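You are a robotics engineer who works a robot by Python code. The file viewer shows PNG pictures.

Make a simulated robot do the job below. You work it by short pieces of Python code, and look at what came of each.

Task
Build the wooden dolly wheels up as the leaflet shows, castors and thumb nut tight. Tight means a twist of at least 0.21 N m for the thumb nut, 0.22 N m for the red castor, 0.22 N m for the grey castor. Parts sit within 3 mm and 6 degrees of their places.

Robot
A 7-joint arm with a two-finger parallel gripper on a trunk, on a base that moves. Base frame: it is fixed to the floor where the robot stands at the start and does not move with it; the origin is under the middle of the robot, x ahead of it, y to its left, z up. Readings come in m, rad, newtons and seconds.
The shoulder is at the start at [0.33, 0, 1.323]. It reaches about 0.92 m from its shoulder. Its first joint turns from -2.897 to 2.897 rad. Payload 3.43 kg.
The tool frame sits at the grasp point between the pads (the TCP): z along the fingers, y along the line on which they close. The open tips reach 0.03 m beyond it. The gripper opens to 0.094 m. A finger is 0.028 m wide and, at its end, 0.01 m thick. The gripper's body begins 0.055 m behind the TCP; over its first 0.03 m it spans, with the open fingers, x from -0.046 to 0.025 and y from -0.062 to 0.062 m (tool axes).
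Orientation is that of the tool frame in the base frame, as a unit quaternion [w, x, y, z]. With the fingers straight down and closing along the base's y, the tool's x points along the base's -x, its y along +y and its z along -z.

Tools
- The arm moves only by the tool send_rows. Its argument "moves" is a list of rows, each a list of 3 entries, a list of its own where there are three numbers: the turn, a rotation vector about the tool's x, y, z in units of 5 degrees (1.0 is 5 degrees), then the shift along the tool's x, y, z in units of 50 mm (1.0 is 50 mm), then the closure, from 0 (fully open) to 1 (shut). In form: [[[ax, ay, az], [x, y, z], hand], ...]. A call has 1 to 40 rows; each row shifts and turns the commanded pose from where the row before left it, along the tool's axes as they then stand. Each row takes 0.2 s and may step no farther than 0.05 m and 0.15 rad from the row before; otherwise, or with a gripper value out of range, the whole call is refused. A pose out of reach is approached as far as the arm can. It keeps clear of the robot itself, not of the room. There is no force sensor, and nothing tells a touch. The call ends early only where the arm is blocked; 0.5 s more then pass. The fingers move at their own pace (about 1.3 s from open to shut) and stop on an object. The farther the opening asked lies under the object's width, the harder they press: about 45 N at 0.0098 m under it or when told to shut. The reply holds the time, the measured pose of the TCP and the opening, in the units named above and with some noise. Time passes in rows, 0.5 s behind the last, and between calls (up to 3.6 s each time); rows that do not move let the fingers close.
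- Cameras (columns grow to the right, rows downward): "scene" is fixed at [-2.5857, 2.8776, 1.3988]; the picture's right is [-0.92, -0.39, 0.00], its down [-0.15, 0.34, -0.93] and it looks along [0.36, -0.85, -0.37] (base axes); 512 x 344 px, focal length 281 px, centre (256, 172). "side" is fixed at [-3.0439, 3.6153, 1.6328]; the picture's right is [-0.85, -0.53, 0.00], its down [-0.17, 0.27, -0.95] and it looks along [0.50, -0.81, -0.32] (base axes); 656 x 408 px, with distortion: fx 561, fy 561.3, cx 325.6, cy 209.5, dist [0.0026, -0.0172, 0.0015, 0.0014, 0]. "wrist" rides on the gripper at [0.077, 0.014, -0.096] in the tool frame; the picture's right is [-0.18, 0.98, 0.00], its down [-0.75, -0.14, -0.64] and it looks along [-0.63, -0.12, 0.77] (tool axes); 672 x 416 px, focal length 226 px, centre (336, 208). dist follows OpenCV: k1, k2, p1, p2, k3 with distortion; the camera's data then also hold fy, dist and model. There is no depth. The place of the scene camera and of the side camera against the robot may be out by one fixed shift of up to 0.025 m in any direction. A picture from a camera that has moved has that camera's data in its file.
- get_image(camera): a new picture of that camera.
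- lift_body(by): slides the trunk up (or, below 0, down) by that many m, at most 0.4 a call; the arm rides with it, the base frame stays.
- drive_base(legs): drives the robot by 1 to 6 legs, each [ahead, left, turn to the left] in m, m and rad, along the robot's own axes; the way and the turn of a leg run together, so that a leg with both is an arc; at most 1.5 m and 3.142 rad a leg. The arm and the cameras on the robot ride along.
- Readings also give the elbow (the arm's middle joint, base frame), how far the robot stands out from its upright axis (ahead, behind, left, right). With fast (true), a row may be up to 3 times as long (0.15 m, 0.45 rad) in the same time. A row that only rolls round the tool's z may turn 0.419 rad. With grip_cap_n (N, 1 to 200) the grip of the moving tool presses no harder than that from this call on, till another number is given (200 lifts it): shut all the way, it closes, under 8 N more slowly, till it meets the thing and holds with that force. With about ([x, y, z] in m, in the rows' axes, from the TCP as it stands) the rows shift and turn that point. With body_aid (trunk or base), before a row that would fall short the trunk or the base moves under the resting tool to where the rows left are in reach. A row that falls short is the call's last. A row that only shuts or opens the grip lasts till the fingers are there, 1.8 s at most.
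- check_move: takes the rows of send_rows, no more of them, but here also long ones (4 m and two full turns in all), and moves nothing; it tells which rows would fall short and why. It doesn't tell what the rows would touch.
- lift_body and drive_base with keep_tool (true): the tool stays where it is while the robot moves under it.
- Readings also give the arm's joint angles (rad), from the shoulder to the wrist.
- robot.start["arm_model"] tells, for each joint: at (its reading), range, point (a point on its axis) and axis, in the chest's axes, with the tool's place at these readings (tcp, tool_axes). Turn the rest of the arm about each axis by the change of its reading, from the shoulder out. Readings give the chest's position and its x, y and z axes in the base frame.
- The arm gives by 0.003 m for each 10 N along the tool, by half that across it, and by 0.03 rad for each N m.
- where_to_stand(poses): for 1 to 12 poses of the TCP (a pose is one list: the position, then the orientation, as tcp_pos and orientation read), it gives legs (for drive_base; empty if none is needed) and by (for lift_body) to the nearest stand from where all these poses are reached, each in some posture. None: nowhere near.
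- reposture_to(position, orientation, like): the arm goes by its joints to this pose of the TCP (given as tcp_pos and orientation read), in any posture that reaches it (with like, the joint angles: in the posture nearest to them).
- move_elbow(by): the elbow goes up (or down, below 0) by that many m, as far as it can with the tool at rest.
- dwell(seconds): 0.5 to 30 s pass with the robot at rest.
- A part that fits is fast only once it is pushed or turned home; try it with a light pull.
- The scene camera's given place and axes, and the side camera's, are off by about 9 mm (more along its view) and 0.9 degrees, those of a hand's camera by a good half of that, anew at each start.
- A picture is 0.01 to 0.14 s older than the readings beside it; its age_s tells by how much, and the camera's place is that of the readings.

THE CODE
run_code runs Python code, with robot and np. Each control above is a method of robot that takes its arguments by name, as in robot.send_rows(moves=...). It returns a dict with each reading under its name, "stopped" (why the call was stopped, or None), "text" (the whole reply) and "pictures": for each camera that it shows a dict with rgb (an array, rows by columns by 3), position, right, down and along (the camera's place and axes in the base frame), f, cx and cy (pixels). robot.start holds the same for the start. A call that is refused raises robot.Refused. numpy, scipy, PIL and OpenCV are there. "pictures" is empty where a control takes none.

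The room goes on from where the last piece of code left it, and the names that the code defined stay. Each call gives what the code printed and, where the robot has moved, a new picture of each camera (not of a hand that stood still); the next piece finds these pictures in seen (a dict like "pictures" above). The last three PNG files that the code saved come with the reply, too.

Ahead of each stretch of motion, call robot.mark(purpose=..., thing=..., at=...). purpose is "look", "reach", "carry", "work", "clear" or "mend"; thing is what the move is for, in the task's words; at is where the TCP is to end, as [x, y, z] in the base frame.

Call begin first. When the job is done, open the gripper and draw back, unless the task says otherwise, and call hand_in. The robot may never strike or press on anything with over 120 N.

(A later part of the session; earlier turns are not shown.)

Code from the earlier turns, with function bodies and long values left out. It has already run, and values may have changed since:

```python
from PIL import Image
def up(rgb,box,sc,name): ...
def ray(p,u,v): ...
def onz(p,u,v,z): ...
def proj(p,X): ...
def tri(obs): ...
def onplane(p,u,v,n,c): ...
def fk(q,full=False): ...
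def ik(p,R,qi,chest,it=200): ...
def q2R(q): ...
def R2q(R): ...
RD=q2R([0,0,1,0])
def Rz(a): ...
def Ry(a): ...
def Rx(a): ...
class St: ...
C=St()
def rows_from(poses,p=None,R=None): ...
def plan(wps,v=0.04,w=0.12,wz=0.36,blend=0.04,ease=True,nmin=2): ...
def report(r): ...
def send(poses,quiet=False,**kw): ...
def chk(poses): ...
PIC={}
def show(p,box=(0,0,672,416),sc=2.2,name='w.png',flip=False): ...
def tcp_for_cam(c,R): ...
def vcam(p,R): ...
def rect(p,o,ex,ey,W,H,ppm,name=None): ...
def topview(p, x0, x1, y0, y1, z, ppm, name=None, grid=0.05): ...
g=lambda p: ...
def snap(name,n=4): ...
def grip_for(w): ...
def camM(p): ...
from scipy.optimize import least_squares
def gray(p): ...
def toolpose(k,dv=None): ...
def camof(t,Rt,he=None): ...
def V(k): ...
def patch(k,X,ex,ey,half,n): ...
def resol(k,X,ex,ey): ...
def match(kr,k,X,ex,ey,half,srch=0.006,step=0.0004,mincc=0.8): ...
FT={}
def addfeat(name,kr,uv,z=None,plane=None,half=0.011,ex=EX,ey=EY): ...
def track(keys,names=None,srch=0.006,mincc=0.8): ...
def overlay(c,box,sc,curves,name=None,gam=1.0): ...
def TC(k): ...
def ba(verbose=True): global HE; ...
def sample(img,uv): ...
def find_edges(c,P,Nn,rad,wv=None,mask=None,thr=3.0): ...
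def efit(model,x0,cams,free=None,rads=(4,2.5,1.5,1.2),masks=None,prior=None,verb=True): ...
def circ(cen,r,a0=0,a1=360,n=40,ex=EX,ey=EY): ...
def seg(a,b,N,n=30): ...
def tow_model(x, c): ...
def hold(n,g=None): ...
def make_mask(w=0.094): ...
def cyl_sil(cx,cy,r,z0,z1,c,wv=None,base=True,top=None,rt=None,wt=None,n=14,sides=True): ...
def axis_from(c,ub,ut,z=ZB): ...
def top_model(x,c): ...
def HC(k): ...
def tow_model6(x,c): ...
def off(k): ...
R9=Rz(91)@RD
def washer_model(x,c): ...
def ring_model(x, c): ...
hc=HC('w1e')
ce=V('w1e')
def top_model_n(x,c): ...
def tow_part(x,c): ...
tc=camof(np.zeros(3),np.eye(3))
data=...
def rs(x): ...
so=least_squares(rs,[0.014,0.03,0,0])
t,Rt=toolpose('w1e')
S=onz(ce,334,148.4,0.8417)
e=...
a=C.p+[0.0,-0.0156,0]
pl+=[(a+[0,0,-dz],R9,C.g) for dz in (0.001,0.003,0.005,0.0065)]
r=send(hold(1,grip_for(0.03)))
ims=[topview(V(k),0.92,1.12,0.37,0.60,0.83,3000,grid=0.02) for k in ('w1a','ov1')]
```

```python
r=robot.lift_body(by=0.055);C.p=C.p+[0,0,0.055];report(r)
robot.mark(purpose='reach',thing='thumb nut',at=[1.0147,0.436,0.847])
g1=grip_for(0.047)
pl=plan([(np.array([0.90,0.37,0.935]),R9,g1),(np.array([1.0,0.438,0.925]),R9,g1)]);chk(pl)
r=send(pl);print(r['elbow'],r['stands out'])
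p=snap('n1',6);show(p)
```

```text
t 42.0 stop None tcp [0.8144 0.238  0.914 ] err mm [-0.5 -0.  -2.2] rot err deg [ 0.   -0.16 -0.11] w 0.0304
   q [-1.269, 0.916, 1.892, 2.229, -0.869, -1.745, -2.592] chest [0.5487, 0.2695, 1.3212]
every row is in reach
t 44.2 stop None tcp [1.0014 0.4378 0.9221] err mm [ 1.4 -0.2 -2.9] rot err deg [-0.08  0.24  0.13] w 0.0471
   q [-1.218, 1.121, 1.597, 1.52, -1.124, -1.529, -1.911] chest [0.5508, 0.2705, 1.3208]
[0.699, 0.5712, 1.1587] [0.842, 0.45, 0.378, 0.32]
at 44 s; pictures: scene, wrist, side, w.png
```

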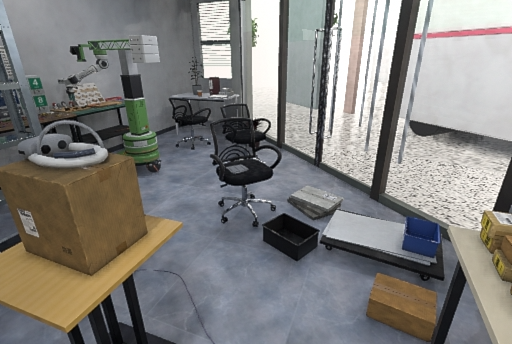

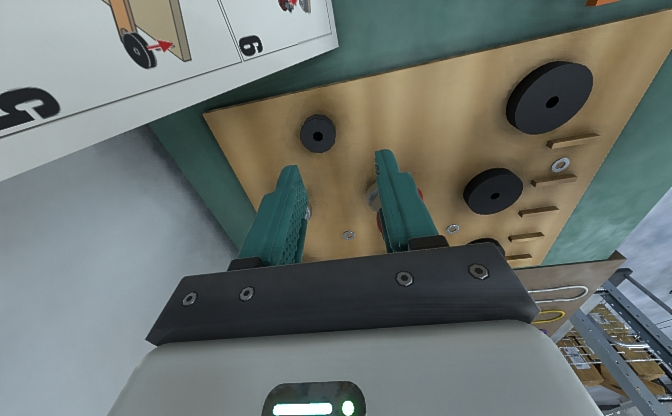

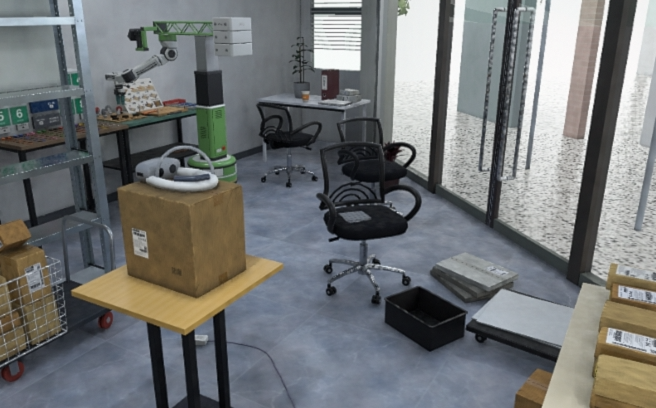

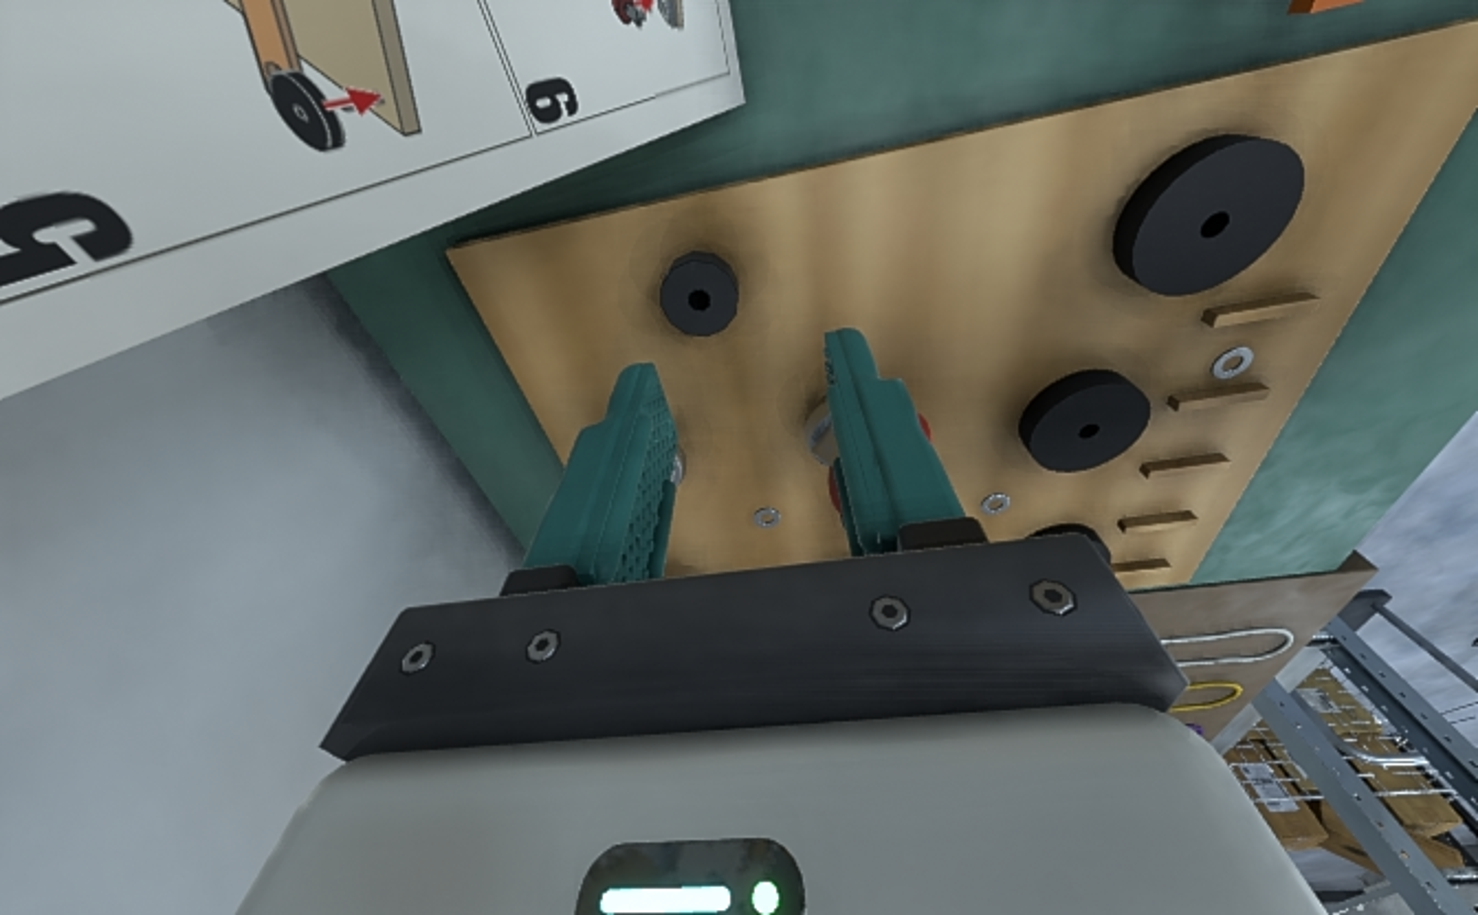

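```python
np.set_printoptions(precision=4)
CF={}
def circfeat(name,X,r,wv,keys,rads=(3.5,2.5,1.5,1.2),sd=0.25,r2=None):
    CF[name]=(r,wv,r2)
    if name not in FT:FT[name]=dict(X=np.array(X,float),obs={},dead=True,sd=sd,ref=None)
    f=FT[name]
    for k in keys:
        c=V(k);X=f['X']
        if (X-c['position'])@c['along']<0.04:continue
        P=circ(X,r*1.15)[0];uv=proj(c,P)
        if uv[:,0].min()<3 or uv[:,0].max()>668 or uv[:,1].min()<3 or uv[:,1].max()>412:continue
        mk=make_mask(PIC[k].get('w',0.094))
        if mk[uv[:,1].astype(int),uv[:,0].astype(int)].min()==0:continue
        rp=np.linalg.norm(uv-uv.mean(0),axis=1).min()
        if rp<2:continue
        def md(x,c_):return [circ([x[0],x[1],X[2]],x[2],0,350,28)+(wv,)]
        try:
            x=efit(md,[X[0],X[1],r],[c],free=[0,1],rads=[min(a,rp*0.8) for a in rads[:2]],verb=False)
            x=efit(md,x,[c],rads=rads[2:],verb=False)
        except Exception as ex_:continue
        P,N,_=md(x,c)[0];q,n,ok=find_edges(c,P,N,1.2,wv)
        good=ok.mean()>0.7 and abs(x[2]/r-1)<0.2
        print('  ',name,k,np.round(x*1000,1),round(ok.mean(),2),'' if good else 'REJ')
        if good:f['obs'][k]=proj(c,[x[0],x[1],X[2]])
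        else:f['obs'].pop(k,None)
SP=0.001
keys=['start','ov1','w1a','w1b','w1c','n1']
for n in ('bu1','bu2','bu3','bu4'):FT.pop(n,None)
WV=(-0.7,0,1);DK=(-.33,-.33,-.33)
circfeat('W1',[0.756,0.4428,0.8075],0.008,WV,['start','w1a','w1b','w1c'])
circfeat('W2',[0.7794,0.5132,0.8075],0.008,WV,keys)
circfeat('W3',[0.8735,0.5923,0.8075],0.008,WV,['ov1','n1'])
circfeat('W4',[0.8876,0.6413,0.8075],0.008,WV,['ov1'])
circfeat('W5',[1.0095,0.5835,0.8075],0.008,WV,keys)
circfeat('B1',[0.825,0.4417,0.819],0.0046,DK,keys)
circfeat('B2',[0.8475,0.5405,0.819],0.0046,DK,['ov1','n1'])
circfeat('B3',[0.834,0.654,0.819],0.0046,DK,['ov1','start'])
circfeat('B4',[0.9435,0.5855,0.819],0.0046,DK,['ov1','w1a'])
circfeat('NUT',[1.0147,0.4358,0.8275],0.004,DK,keys)
track(['n1'],srch=0.004);ba()
for n in CF:print(n,FT[n]['X'],{k:np.round(proj(V(k),FT[n]['X'])-o,1).tolist() for k,o in FT[n]['obs'].items()})
```

```text
W1 start [756.2 444.    8.8] 1.0 
   W1 w1a [755.2 442.8   7.8] 1.0 
   W1 w1b [757.  443.3   8.1] 1.0 
   W2 w1a [778.2 513.8   8.1] 1.0 
   W2 n1 [776.6 514.7   8.1] 1.0 
   W3 ov1 [874.2 593.7   8.1] 1.0 
   W4 ov1 [888.5 643.6   8. ] 1.0 
   W5 ov1 [1010.5  584.7    8.6] 1.0 
   W5 w1a [1009.5  583.9    8.2] 1.0 
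   W5 w1b [1011.5  584.7    8.1] 1.0 
   W5 w1c [1010.9  584.3    7.9] 1.0 
   W5 n1 [1008.9  584.6    8.3] 1.0 
   B1 ov1 [825.3 442.4   4.4] 1.0 
   B1 w1a [823.9 441.2   4.6] 1.0 
   B1 w1b [826.1 442.1   4.7] 1.0 
   B1 w1c [825.9 442.7   4.6] 1.0 
   B1 n1 [821.1 442.    4.6] 1.0 
   B2 ov1 [844.5 544.3   4.6] 0.0 REJ
   B2 n1 [842.4 537.    1.6] 0.0 REJ
   B3 ov1 [834.  654.    4.6] 0.0 REJ
   NUT w1a [1013.8  435.5    4.2] 1.0 
   NUT n1 [1017.4  435.5    4.3] 1.0 
{'n1': 3}
HE [ 0.1959 -0.0926 -0.1188] [0.5441 0.5357 0.1594] sd [0.3466 0.31   0.4403] [0.0483 0.0565 0.057 ]
start    n   1 med 0.07 dv [ 0.3 -0.4  0.1] [-0.01 -0.01 -0.01] true-cmd [-0.3  0.8  1. ] [-0.01 -0.01 -0.01]
ov1      n  88 med 0.04 dv [-0.4  0.4  0.7] [-0.02 -0.01 -0.  ] true-cmd [-1.2  0.9  2. ] [-0.13  0.06 -0.04]
lf       n  82 med 0.03 dv [-0.4 -0.5 -0.2] [0.06 0.03 0.01] true-cmd [-1.4  1.6  0. ] [-0.1  -0.01 -0.01]
lf2      n  86 med 0.03 dv [ 0.2  0.5 -0.4] [ 0.02 -0.   -0.03] true-cmd [-1.1  2.   0.1] [-0.09 -0.01 -0.01]
rack1    n  53 med 0.02 dv [-1.1  1.2 -0.1] [-0.03  0.    0.09] true-cmd [-0.9  1.5  1.4] [-0.14 -0.14  0.14]
tow1     n   6 med 0.05 dv [-0.2 -0.8  0. ] [ 0.   -0.   -0.03] true-cmd [0.6 0.  1.3] [-0.06 -0.07  0.17]
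tow2     n   3 med 0.07 dv [0.5 0.5 0.4] [ 0.   -0.    0.02] true-cmd [-0.1 -0.5  1.2] [-0.18 -0.16  0.17]
tow5     n  36 med 0.03 dv [ 0.3  0.  -0.3] [-0.04  0.    0.01] true-cmd [-1.9  0.8 -0.9] [-0.02  0.01 -0.14]
tow6     n  10 med 0.02 dv [ 0.7 -1.1  0.5] [-0.01 -0.01 -0.02] true-cmd [-1.2  0.9 -0.8] [-0.03  0.02 -0.05]
tow7     n   7 med 0.02 dv [-0.2  0.  -0.1] [-0.  0.  0.] true-cmd [-1.3  0.7 -0.4] [-0.05 -0.03 -0.09]
w1a      n   5 med 0.04 dv [ 0.9  0.5 -0. ] [ 0.01 -0.   -0.02] true-cmd [-3.2  1.5 -1.2] [-0.13 -0.04 -0.18]
w1b      n   3 med 0.08 dv [-0.6  0.3  0.4] [-0.01  0.01 -0.02] true-cmd [-2.3  0.9 -1.4] [-0.22 -0.09 -0.1 ]
w1c      n   2 med 0.12 dv [-0.3 -0.2  0.3] [ 0.01 -0.02  0.03] true-cmd [-3.5  1.   3.9] [-0.04  0.03 -0.15]
w1e      n  19 med 0.03 dv [ 0.1 -0.6 -0.9] [ 0.02  0.01 -0.02] true-cmd [-1.8  1.  -0.7] [ 0.09  0.08 -0.2 ]
n1       n   7 med 0.03 dv [-0.   0.2 -0.4] [ 0.01 -0.01 -0.  ] true-cmd [-0.2  2.2 -2. ] [-0.01  0.32  0.15]
W1 [0.7563 0.4431 0.8088] {'start': [-0.0, 0.1], 'w1a': [-0.1, 0.0], 'w1b': [0.1, -0.0]}
W2 [0.7791 0.5134 0.8093] {'w1a': [0.0, 0.0], 'n1': [-0.0, -0.0]}
W3 [0.8735 0.5923 0.8075] {'ov1': [-0.4, -0.4]}
W4 [0.8876 0.6413 0.8075] {'ov1': [-0.8, -0.4]}
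W5 [1.0088 0.5832 0.8089] {'ov1': [-0.1, -0.1], 'w1a': [-0.0, -0.0], 'w1b': [-0.0, -0.1], 'w1c': [0.1, 0.1], 'n1': [-0.0, 0.0]}
B1 [0.8239 0.4411 0.8217] {'ov1': [-0.0, -0.1], 'w1a': [0.0, 0.0], 'w1b': [-0.0, 0.1], 'w1c': [-0.0, -0.1], 'n1': [-0.0, 0.0]}
B2 [0.8475 0.5405 0.819 ] {}
B3 [0.834 0.654 0.819] {}
B4 [0.9435 0.5855 0.819 ] {}
NUT [1.0177 0.4366 0.8254] {'w1a': [-0.0, -0.0], 'n1': [0.0, 0.0]}
at 44 s; pictures: none, as the robot has not moved
```

```python
ZT=0.8075;TIP=0.031
def nut_model(x,c):
    return cyl_sil(x[0],x[1],x[3],x[2]-x[5],x[2],c,wv=(-1,0,0),top='far',sides=False,n=24)+[circ(x[:3],x[4],0,350,24)+(DK,)]
cn=V('n1')
N0=efit(nut_model,[1.0177,0.4366,0.8255,0.016,0.004,0.018],[cn],free=[0,1,3,4],rads=(3,2,1.5));print(N0)
topview(cn,0.99,1.045,0.41,0.465,0.8255,14000,grid=0.01,name='a.png')
dp,dr=off('n1');dp=np.array([dp[0],dp[1],-0.0018])
tg=np.array([N0[0],N0[1],0.8435])-dp
r=send(plan([(tg+[0,0,0.035],R9,C.g,0.025),(tg,R9,C.g,0.014)],blend=0.01))
p=snap('n2',4);hc=HC('n2')
mk=make_mask(0.047)
hn=efit(nut_model,[0,0,-0.018,N0[3],N0[4],0.018],[hc],free=[0,1,2],masks=[mk]);print(hn)
overlay(hc,(270,110,410,230),8,[(P,(0,255,0)) for P,N,_ in nut_model(hn,hc)],'b.png',gam=0.6);
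```

```text
fit n 72 med res 0.356
[1.0181 0.4373 0.8255 0.015  0.0044 0.018 ]
t 45.9 stop None tcp [1.0179 0.4338 0.8427] err mm [-0.4 -1.2 -2.6] rot err deg [-0.    0.16  0.3 ] w 0.0471
   q [-1.141, 1.021, 1.625, 1.316, -1.047, -1.396, -1.833] chest [0.5504, 0.2694, 1.3202]
  fit n 51 med res 0.376
[ 0.0048 -0.0015 -0.0224  0.015   0.0044  0.018 ]
at 46 s; pictures: scene, wrist, side, a.png, b.png
```

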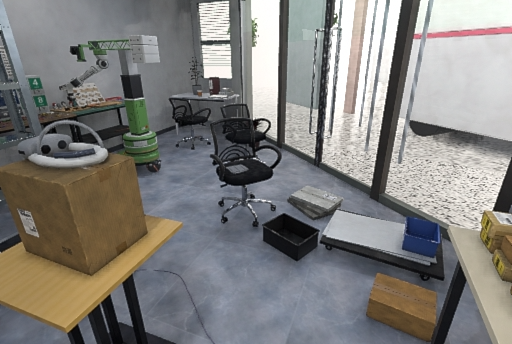

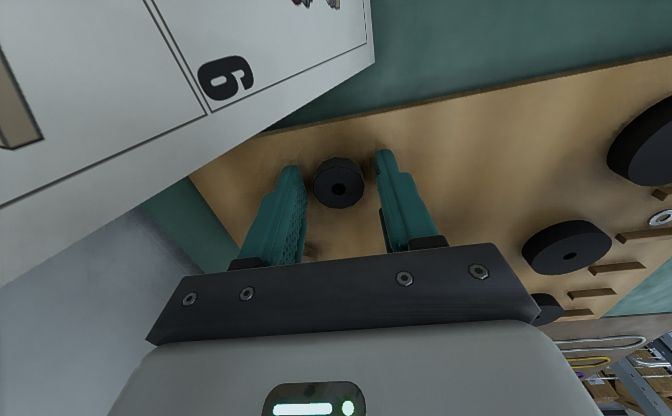

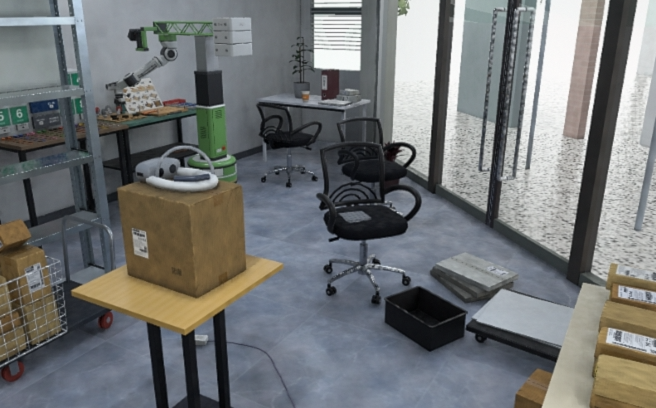

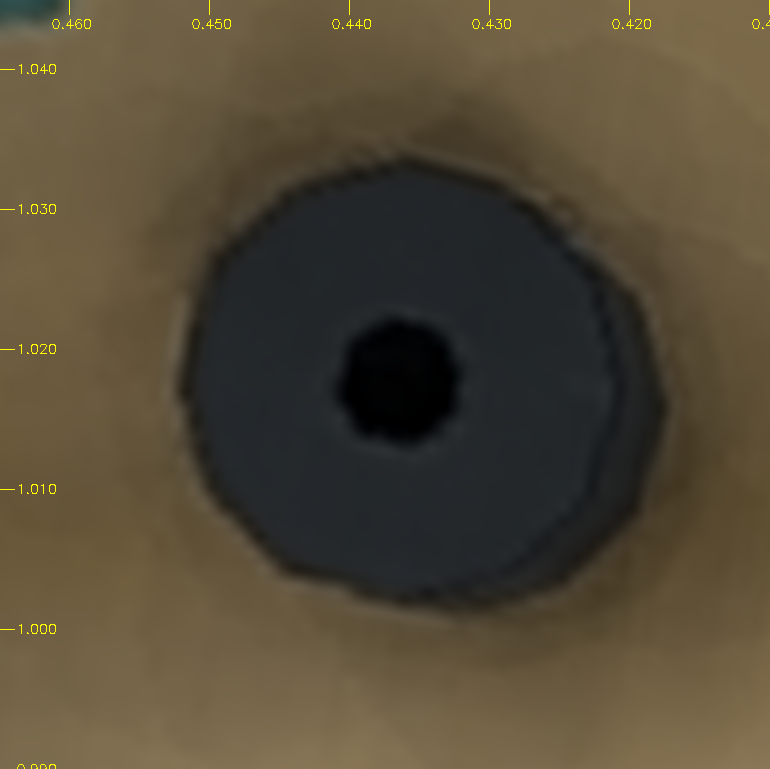

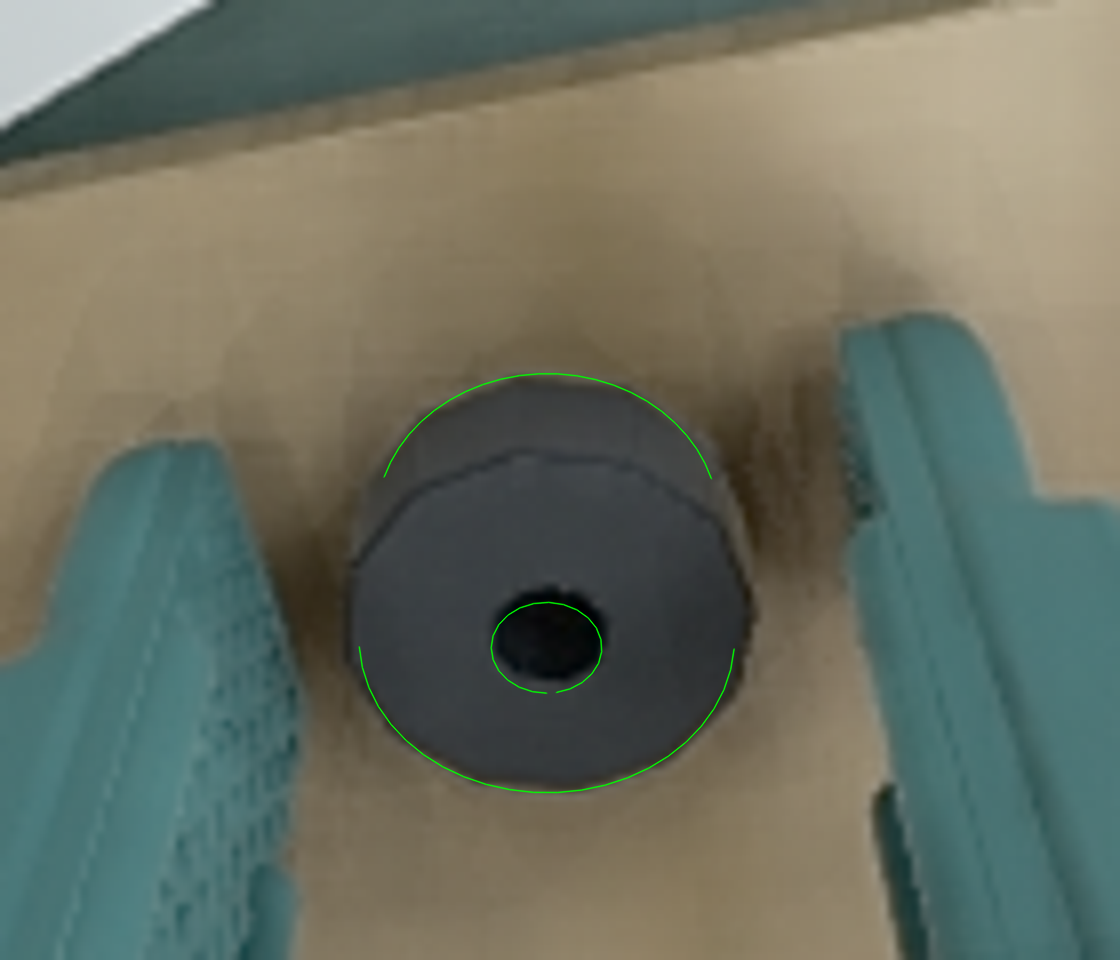

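```python
def poly(cen,R,ph,a0,a1,n=12,m=4):
    P=[];N=[]
    for i in range(-2*n,2*n):
        a=ph+i*2*np.pi/n;b=a+2*np.pi/n;mid=np.degrees((a+b)/2)
        if a0<=mid<=a1:
            for u in np.linspace(0.2,0.8,m):
                P.append(np.array(cen)+R*((1-u)*np.array([np.cos(a),np.sin(a),0])+u*np.array([np.cos(b),np.sin(b),0])));N.append([np.cos((a+b)/2),np.sin((a+b)/2),0])
    return np.array(P),np.array(N)
def mk_nut_model(cams,x0):
    sel={}
    for c in cams:
        d=c['position'][:2]-np.array(x0[:2]);a=np.degrees(np.arctan2(d[1],d[0]))
        sel[id(c)]=([i for i in range(12) if np.cos(x0[6]+(i+.5)*np.pi/6-np.radians(a))<0.15],[i for i in range(12) if np.cos(x0[6]+(i+.5)*np.pi/6-np.radians(a))>0.4])
    def md(x,c):
        out=[circ(x[:3],x[4],0,350,24)+(DK,)]
        for lst,z in zip(sel[id(c)],(x[2],x[2]-x[5])):
            for i in lst:
                a=x[6]+i*np.pi/6;b=a+np.pi/6;o=np.array([x[0],x[1],z]);A_=o+x[3]*np.array([np.cos(a),np.sin(a),0]);B_=o+x[3]*np.array([np.cos(b),np.sin(b),0])
                out.append(seg(.85*A_+.15*B_,.15*A_+.85*B_,np.array([np.cos((a+b)/2),np.sin((a+b)/2),0]),5)+((-1,0,0),))
        return out
    return md
circfeat('NUT',None,0.0043,DK,['n2']);circfeat('W2',None,0.008,WV,['n2']);track(['n2'],srch=0.004)
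for nm,k,uv in [('TC1','n1',(447/2.2,250/2.2))]:pass
ba(2);print(FT['NUT']['X'])
cams=[V('n1'),V('n2'),V('w1a')];x0=[*FT['NUT']['X'],0.0158,0.0043,0.015,0.03]
md=mk_nut_model(cams,x0);N1=efit(md,x0,cams,rads=(2.5,1.5,1.2));print(N1,np.degrees(N1[6]))
for c,k in zip(cams,['n1','n2','w1a']):
    x=efit(md,N1,[c],free=[0,1,5],rads=(1.5,1.2));t,Rt=toolpose(k);print(k,x,Rt.T@(x[:3]-t))
overlay(cams[1],(290,140,390,220),12,[(P,(0,255,0)) for P,N,_ in md(N1,cams[1])],'b.png',gam=0.6);
```

```text
NUT n2 [1017.1  436.     4.4] 1.0 
{'n2': 0}
HE [ 0.2038 -0.101  -0.1407] [0.5437 0.5388 0.1575] sd [0.345  0.3078 0.4399] [0.0483 0.0563 0.0563]
n1       n   7 med 0.03 dv [-0.1  0.2 -0.4] [ 0. -0. -0.] true-cmd [-0.3  2.2 -2. ] [-0.01  0.32  0.15]
n2       n   1 med 0.02 dv [0.4 0.3 0.2] [ 0. -0.  0.] true-cmd [-1.   1.5 -2.9] [-0.02  0.13  0.22]
[1.0176 0.4365 0.8254]
  fit n 232 med res 0.108
[ 1.0177  0.4365  0.8252  0.016   0.0043  0.0115 -0.0194] -1.1121576963174244
  fit n 74 med res 0.085
n1 [ 1.0177  0.4366  0.8252  0.016   0.0043  0.0122 -0.0194] [ 0.0039 -0.0185  0.0976]
  fit n 79 med res 0.098
n2 [ 1.0177  0.4364  0.8252  0.016   0.0043  0.0113 -0.0194] [ 0.0001 -0.0004  0.0172]
  fit n 79 med res 0.125
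w1a [ 1.0177  0.4365  0.8252  0.016   0.0043  0.0116 -0.0194] [ 0.0383 -0.2454  0.0888]
at 46 s; pictures: b.png
```

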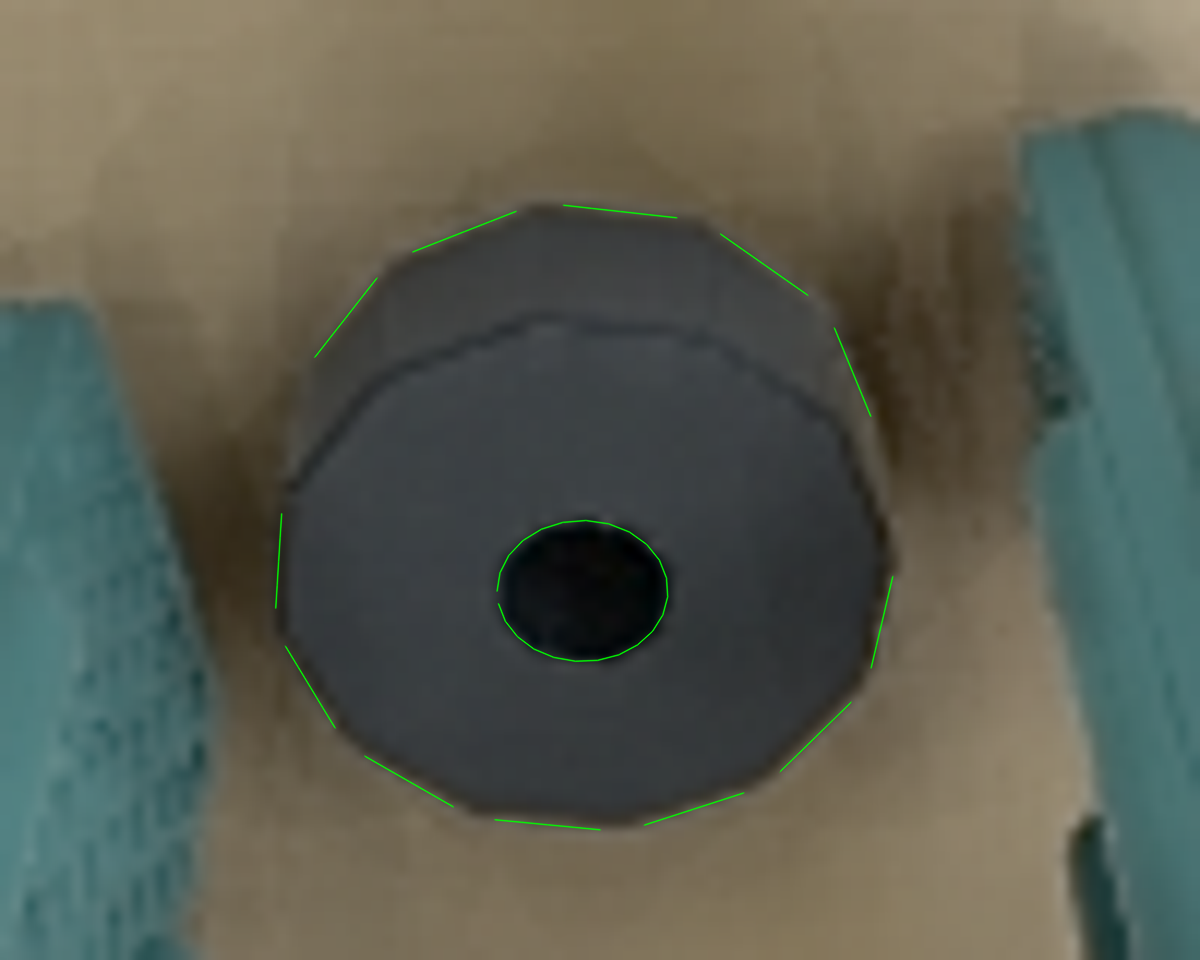

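```python
gn=grip_for(0.022)
r=send(hold(1,gn))
p=snap('n3',4);hc=HC('n3')
def held_nut(k,x0,free=(0,1,6),show_=None):
    hc=HC(k);best=None
    mk=make_mask(PIC[k]['w'])
    for ph in np.radians([0,7.5,15,22.5]):
        x=np.array(x0,float);x[6]=ph;md=mk_nut_model([hc],x)
        x=efit(md,x,[hc],free=free,rads=(2.5,1.5,1.2),masks=[mk],verb=False)
        sc=0
        for P,N,wv in md(x,hc):
            q,n,ok=find_edges(hc,P,N,1.2,wv,mk);sc+=(ok*np.exp(-(((proj(hc,P)-q)*n).sum(1)/0.2)**2)).sum()
        if best is None or sc>best[0]:best=(sc,x,md)
    if show_:overlay(hc,(290,140,390,220),10,[(P,(0,255,0)) for P,N,_ in best[2](best[1],hc)],show_,gam=0.6)
    print('nut in hand',best[1][:3]*1000,'phase',np.degrees(best[1][6])%30,'score',round(best[0]))
    return best[1]
HN=held_nut('n3',[0,0,-0.0172,0.016,0.0043,0.0115,0],show_='a.png')
def rollposes(p,R,g,ang,dz=0,step=23,about=None):
    n=int(np.ceil(abs(ang)/step));out=[]
    for i in range(1,n+1):
        Rr=Rz(ang*i/n);pp=np.array(p,float) if about is None else about+Rr@(p-about)
        out.append((pp+[0,0,dz*i/n],Rr@R,g))
    return out
tgS=np.array([0.8147,0.2350,0.885])
pl=plan([(C.p+[-0.003,0,0.04],R9,gn,0.03),(np.array([0.90,0.37,0.915]),Rz(95)@RD,gn),(tgS,Rz(105)@RD,gn)]);print(len(pl))
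chk(pl+rollposes(tgS,Rz(105)@RD,gn,-320));
```

```text
t 46.8 stop None tcp [1.0176 0.4342 0.8426] err mm [-0.7 -0.8 -2.7] rot err deg [-0.    0.16  0.3 ] w 0.0299
   q [-1.14, 1.03, 1.637, 1.314, -1.058, -1.386, -1.834] chest [0.55, 0.2701, 1.3206]
nut in hand [ -0.3887  -0.1179 -17.2   ] phase 28.21085701049114 score 25
11
every row is in reach
at 47 s; pictures: scene, wrist, side, a.png
```

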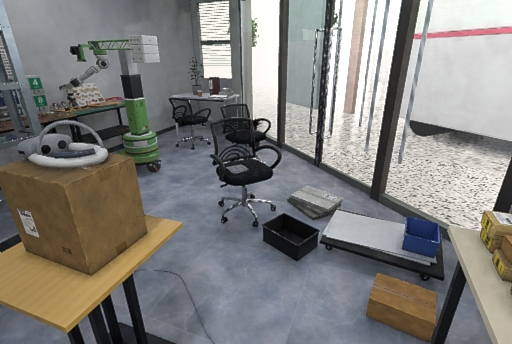

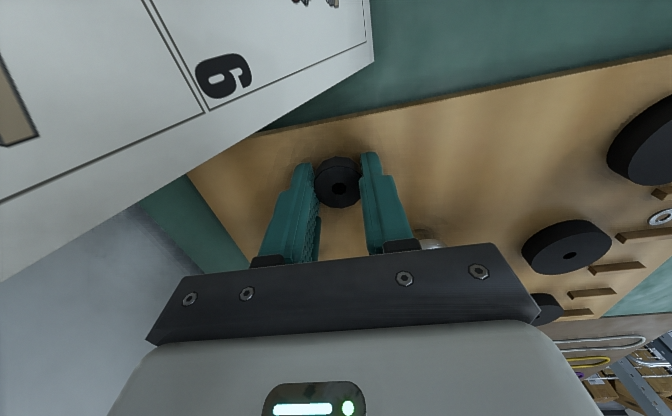

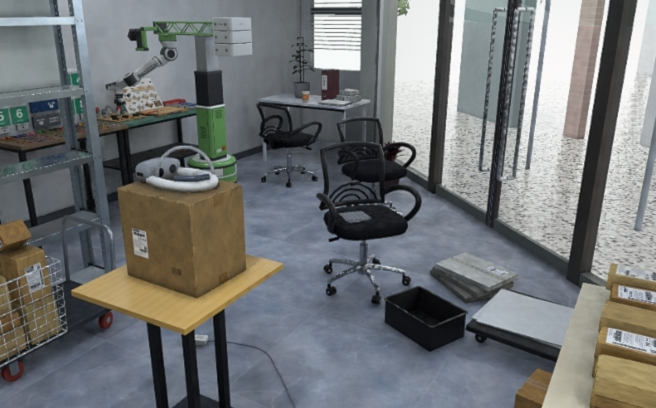

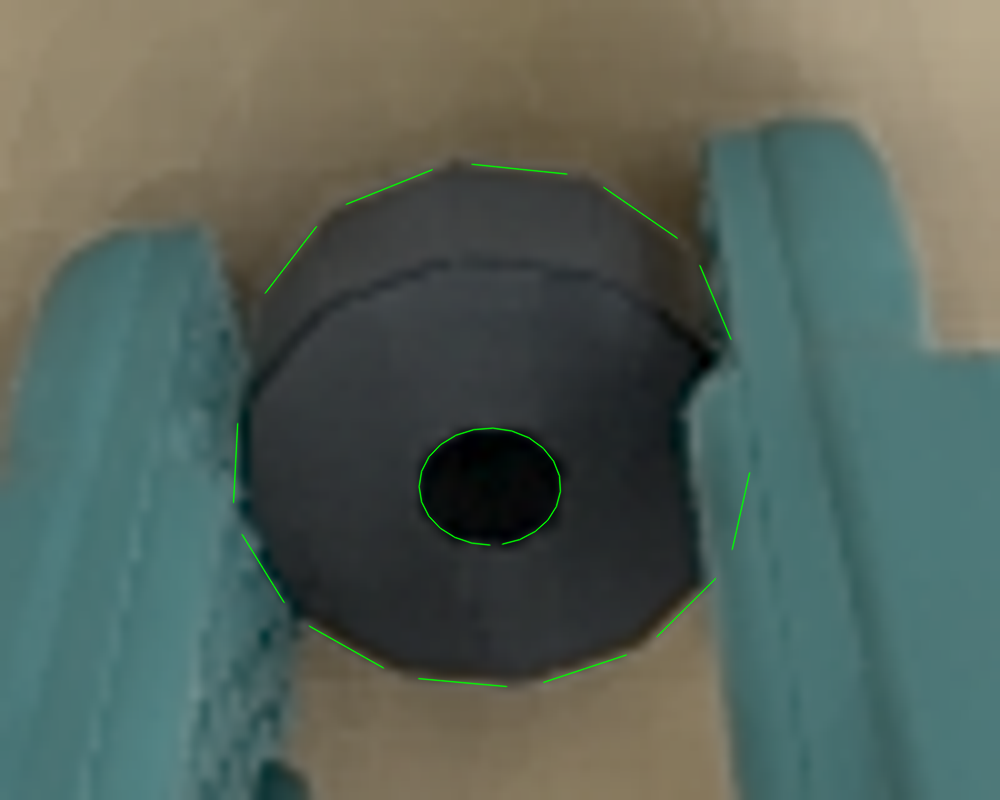

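```python
STUD=np.array([0.8133,0.2358,0.8417])
robot.mark(purpose='carry',thing='thumb nut',at=[0.8133,0.2358,0.876])
Y0=105;Rn=Rz(Y0)@RD
fw=np.array([np.cos(np.radians(Y0)),np.sin(np.radians(Y0)),0])
dp=np.array([-0.0018,0.001,-0.001])
tg=np.r_[STUD[:2],0.883]+0.022*fw-dp
r=send(plan([(C.p+[-0.004,0,0.045],R9,gn,0.025),(np.array([0.90,0.37,0.91]),Rz(95)@RD,gn),(tg,Rn,gn,0.035)]))
p=snap('n4',6);track(['n4'],srch=0.004);ba(1)
HN=held_nut('n4',HN)
c=V('n4');print(proj(c,STUD))
overlay(c,(290,110,390,220),10,[(circ(STUD,0.0031)[0],(0,255,0))],'a.png',gam=0.7);
```

```text
t 49.4 stop None tcp [0.8098 0.2552 0.8844] err mm [ 0.4 -0.9  0.4] rot err deg [-0.07 -0.09  0.11] w 0.0299
   q [-1.412, 0.859, 1.97, 2.196, -0.78, -1.712, -2.709] chest [0.5499, 0.2701, 1.3208]
{'n4': 10}
HE [ 0.2228 -0.0942 -0.1496] [0.5515 0.5348 0.1589] sd [0.3378 0.3025 0.4349] [0.0472 0.0551 0.056 ]
n4       n  10 med 0.02 dv [-0.   0.2  0.5] [ 0.02 -0.   -0.01] true-cmd [-1.3 -0.  -0.3] [ 0.01 -0.04  0.07]
nut in hand [ -0.3678  -0.0613 -17.2   ] phase 0.14391526063980664 score 21
[334.0152 140.2771]
at 49 s; pictures: scene, wrist, side, a.png
```

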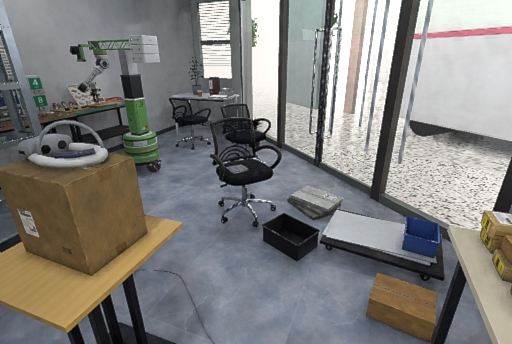

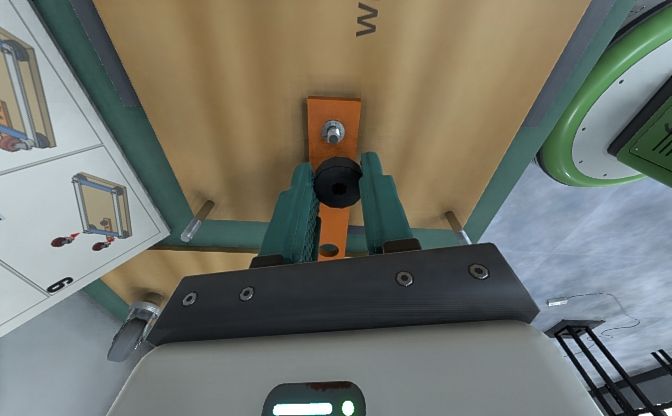

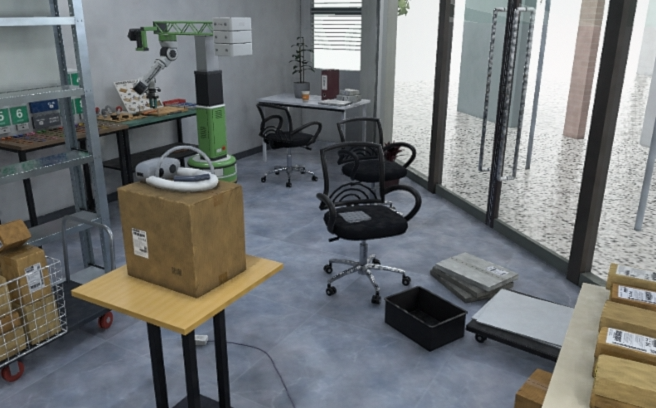

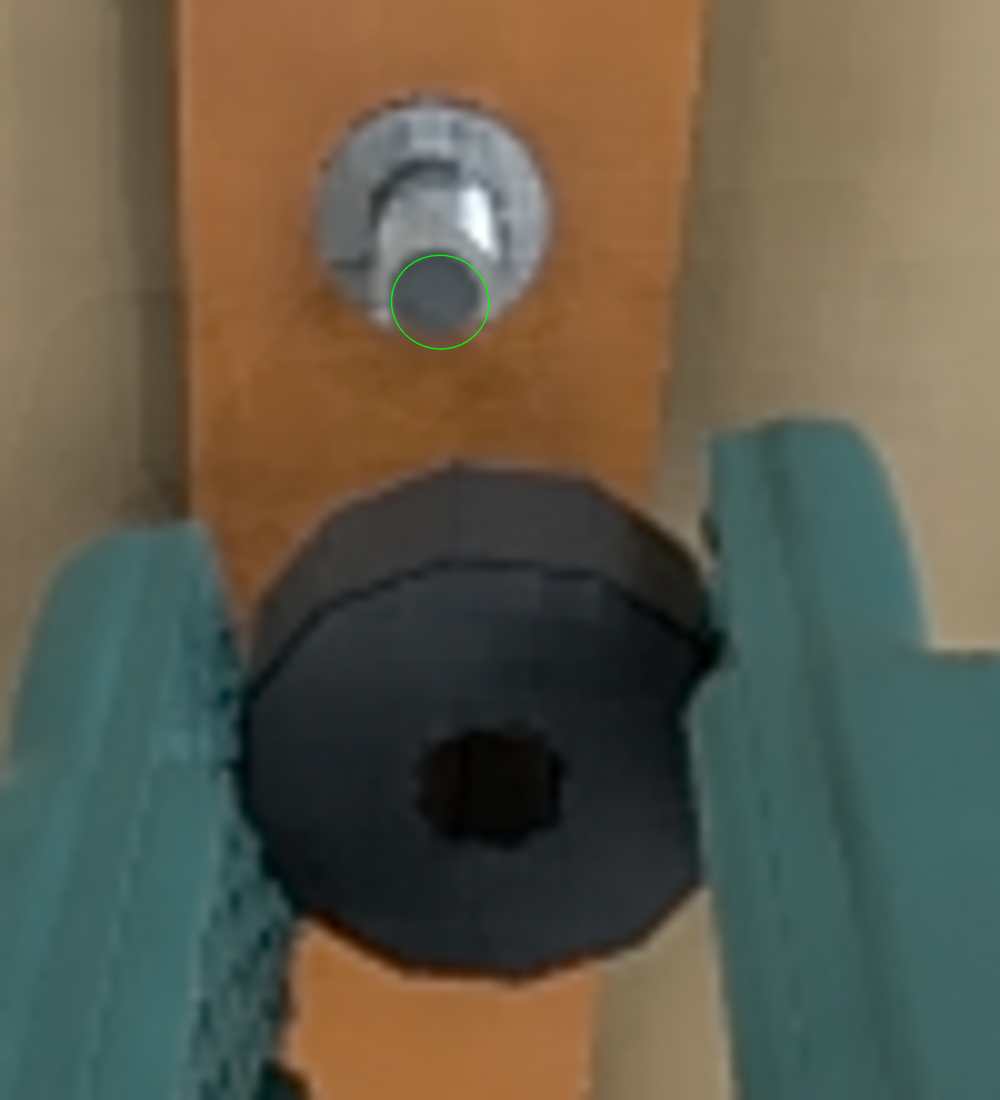

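```python
t,Rt=toolpose('n4');S=onz(c,333.8,139.5,0.8417);nb=t+Rt@RD.T@np.array([HN[0],HN[1],-0.035]);d=S-nb;print(S,nb,d)
a=C.p+[d[0],d[1],0]
pl=plan([(a+[0,0,-0.002],Rn,gn,0.01)])
pl+=[(a+[0,0,-dz],Rn,gn) for dz in (0.004,0.0065,0.0085,0.010)]
r=send(pl)
p=snap('n5',4);track(['n5'],srch=0.004);ba(1)
HN=held_nut('n5',HN,show_='a.png')
```

```text
[0.8135 0.2353 0.8417] [0.8083 0.2557 0.8487] [ 0.0052 -0.0204 -0.007 ]
t 51.4 stop None tcp [0.8149 0.2345 0.871 ] err mm [ 0.3 -1.2 -3. ] rot err deg [-0.16 -0.02 -0.05] w 0.0299
   q [-1.351, 0.82, 1.967, 2.159, -0.75, -1.712, -2.735] chest [0.5499, 0.2701, 1.3208]
{'n5': 11}
HE [ 0.2079 -0.1407 -0.1101] [0.5523 0.5277 0.1578] sd [0.3307 0.2969 0.4305] [0.0462 0.0536 0.0558]
n5       n  11 med 0.03 dv [ 0.   0.9 -0.2] [ 0.02  0.01 -0.  ] true-cmd [-1.2  0.5 -1. ] [-0.04 -0.05 -0.09]
nut in hand [ -0.272   -0.0687 -17.2   ] phase 24.68873287472927 score 13
at 51 s; pictures: scene, wrist, side, a.png
```

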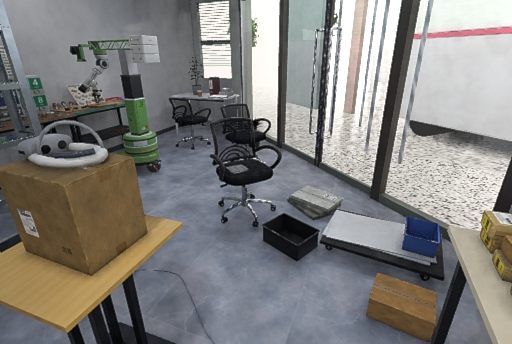

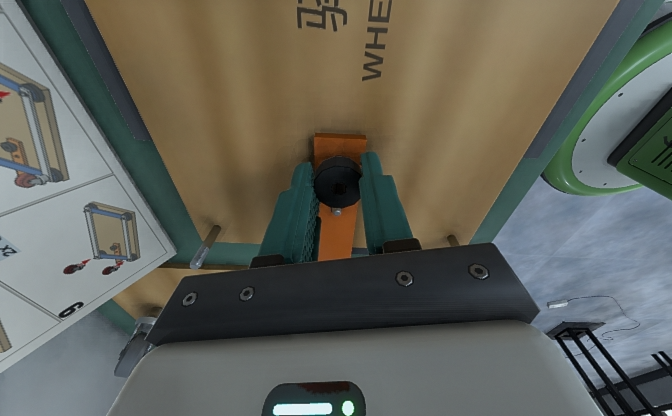

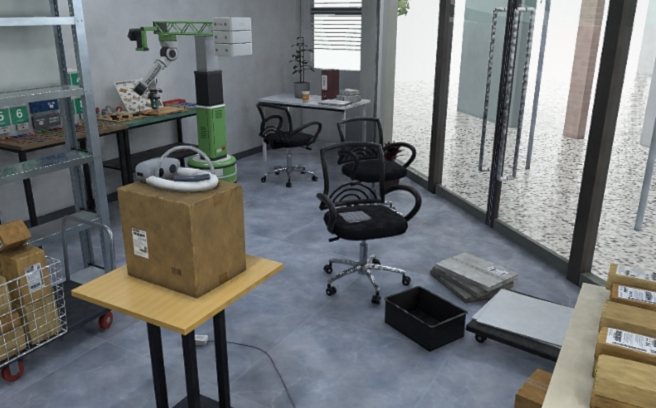

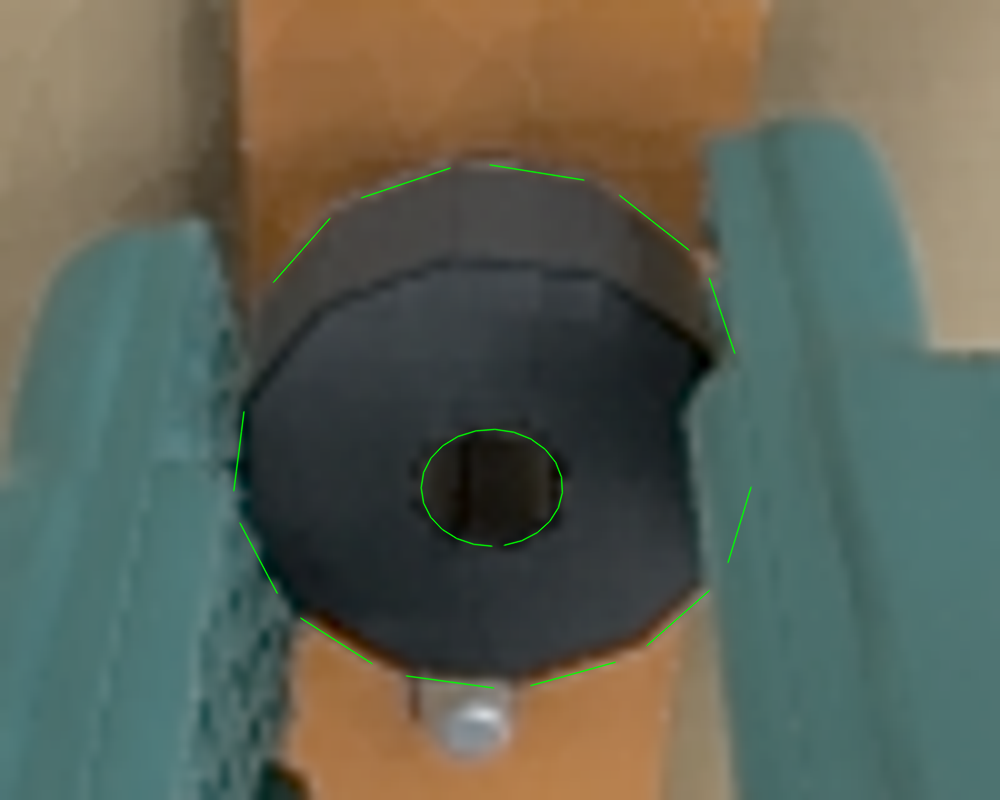

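```python
robot.mark(purpose='work',thing='thumb nut',at=[0.8133,0.2358,0.865])
a=C.p.copy()
r=send([(a+[0,0,-dz],Rn,gn) for dz in (0.0015,0.003,0.004)])
p=snap('n6',4);track(['n6'],srch=0.004);ba(2);print(toolpose('n6')[0])
```

```text
t 52.2 stop None tcp [0.8142 0.2359 0.8683] err mm [-0.4  0.2 -1.7] rot err deg [-0.18  0.14 -0.05] w 0.0297
   q [-1.354, 0.819, 1.972, 2.15, -0.747, -1.705, -2.731] chest [0.5498, 0.2701, 1.3209]
{'n6': 11}
HE [ 0.1726 -0.1507 -0.0668] [0.5489 0.526  0.1549] sd [0.3252 0.2927 0.427 ] [0.0455 0.0527 0.0556]
n5       n  11 med 0.03 dv [ 0.1  0.8 -0.2] [ 0.02  0.01 -0.  ] true-cmd [-1.2  0.5 -1. ] [-0.04 -0.05 -0.09]
n6       n  11 med 0.02 dv [-0.5  0.1 -0.4] [-0.    0.01  0.01] true-cmd [-1.3  0.4 -0.4] [-0.03  0.03 -0.09]
[0.8132 0.2361 0.8696]
at 52 s; pictures: scene, wrist, side
```

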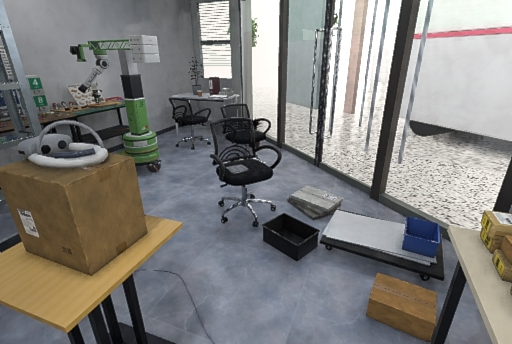

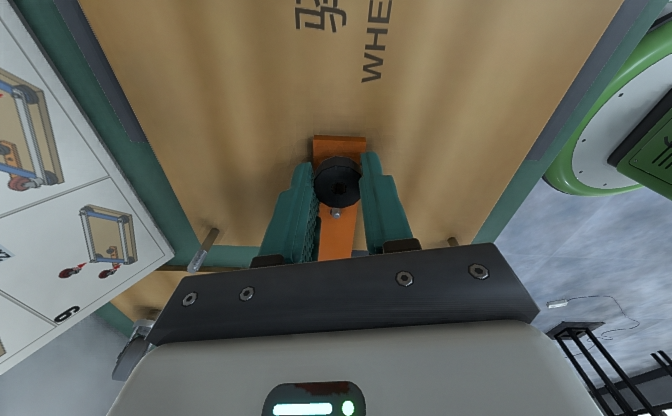

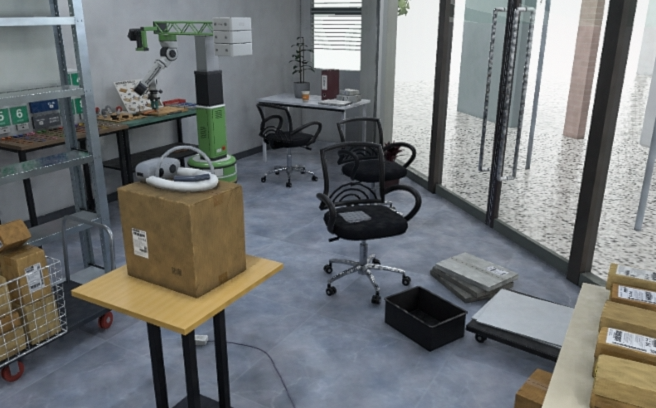

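```python
def roll(ang,g=None,step=23.5):
    n=int(np.ceil(abs(ang)/step))+1
    wts=np.ones(n);wts[0]=wts[-1]=0.5;cs=np.cumsum(wts)/wts.sum()
    return [Rz(ang*u) for u in cs]
def rolls(p,R,g,ang): return [(np.array(p),Rr@R,g) for Rr in roll(ang)]
a=C.p+[0,0,-0.002]
pl=[(a,Rn,1.0)]+rolls(a,Rn,1.0,-315)
r=send(pl,grip_cap_n=22);print(r['text'])
p=snap('n7',4);track(['n7'],srch=0.004);ba(2);print(toolpose('n7')[0])
HN=held_nut('n7',HN,show_='a.png')
```

```text
t 55.8 stop None tcp [0.8146 0.2348 0.868 ] err mm [ 0.  -0.9  0. ] rot err deg [ 0.    0.   -0.13] w 0.03
   q [-0.693, 1.546, 2.363, 2.103, -1.075, -0.927, 2.077] chest [0.5498, 0.2702, 1.3204]
clock: 55.8
tcp_pos: [0.8146, 0.2348, 0.868]
orientation: [0.0, 0.966, -0.26, 0.0]
grip_width: 0.03
joint angles: [-0.693, 1.546, 2.363, 2.103, -1.075, -0.927, 2.077]
elbow: [0.8511, 0.4877, 1.2879]
joints allow a turn about the tool's z of: [1.047, -6.283]
trunk travel left (down, up): [-0.516, 0.094]
robot x, y, heading: [0.221, 0.2696, 0.002]
stands out: [0.73, 0.45, 0.32, 0.32]
chest position: [0.5498, 0.2702, 1.3204]
chest axes: [[1.0, -0.0001, -0.0001], [0.0001, 1.0, -0.0001], [0.0001, 0.0001, 1.0]]
{'n7': 3}
HE [ 0.2413 -0.1663 -0.1109] [0.547  0.52   0.1578] sd [0.3169 0.2841 0.4247] [0.0452 0.0525 0.0556]
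n6       n  11 med 0.02 dv [-0.5  0.1 -0.5] [-0.01  0.01  0.01] true-cmd [-1.4  0.4 -0.4] [-0.03  0.03 -0.09]
n7       n   3 med 0.07 dv [0.3 0.1 0.8] [-0. -0.  0.] true-cmd [-1.3  0.1  1. ] [ 0.01  0.05 -0.05]
[0.8132 0.2357 0.869 ]
nut in hand [ -0.3346  -0.0324 -17.2   ] phase 0.12276163390918038 score 13
at 56 s; pictures: scene, wrist, side, a.png
```

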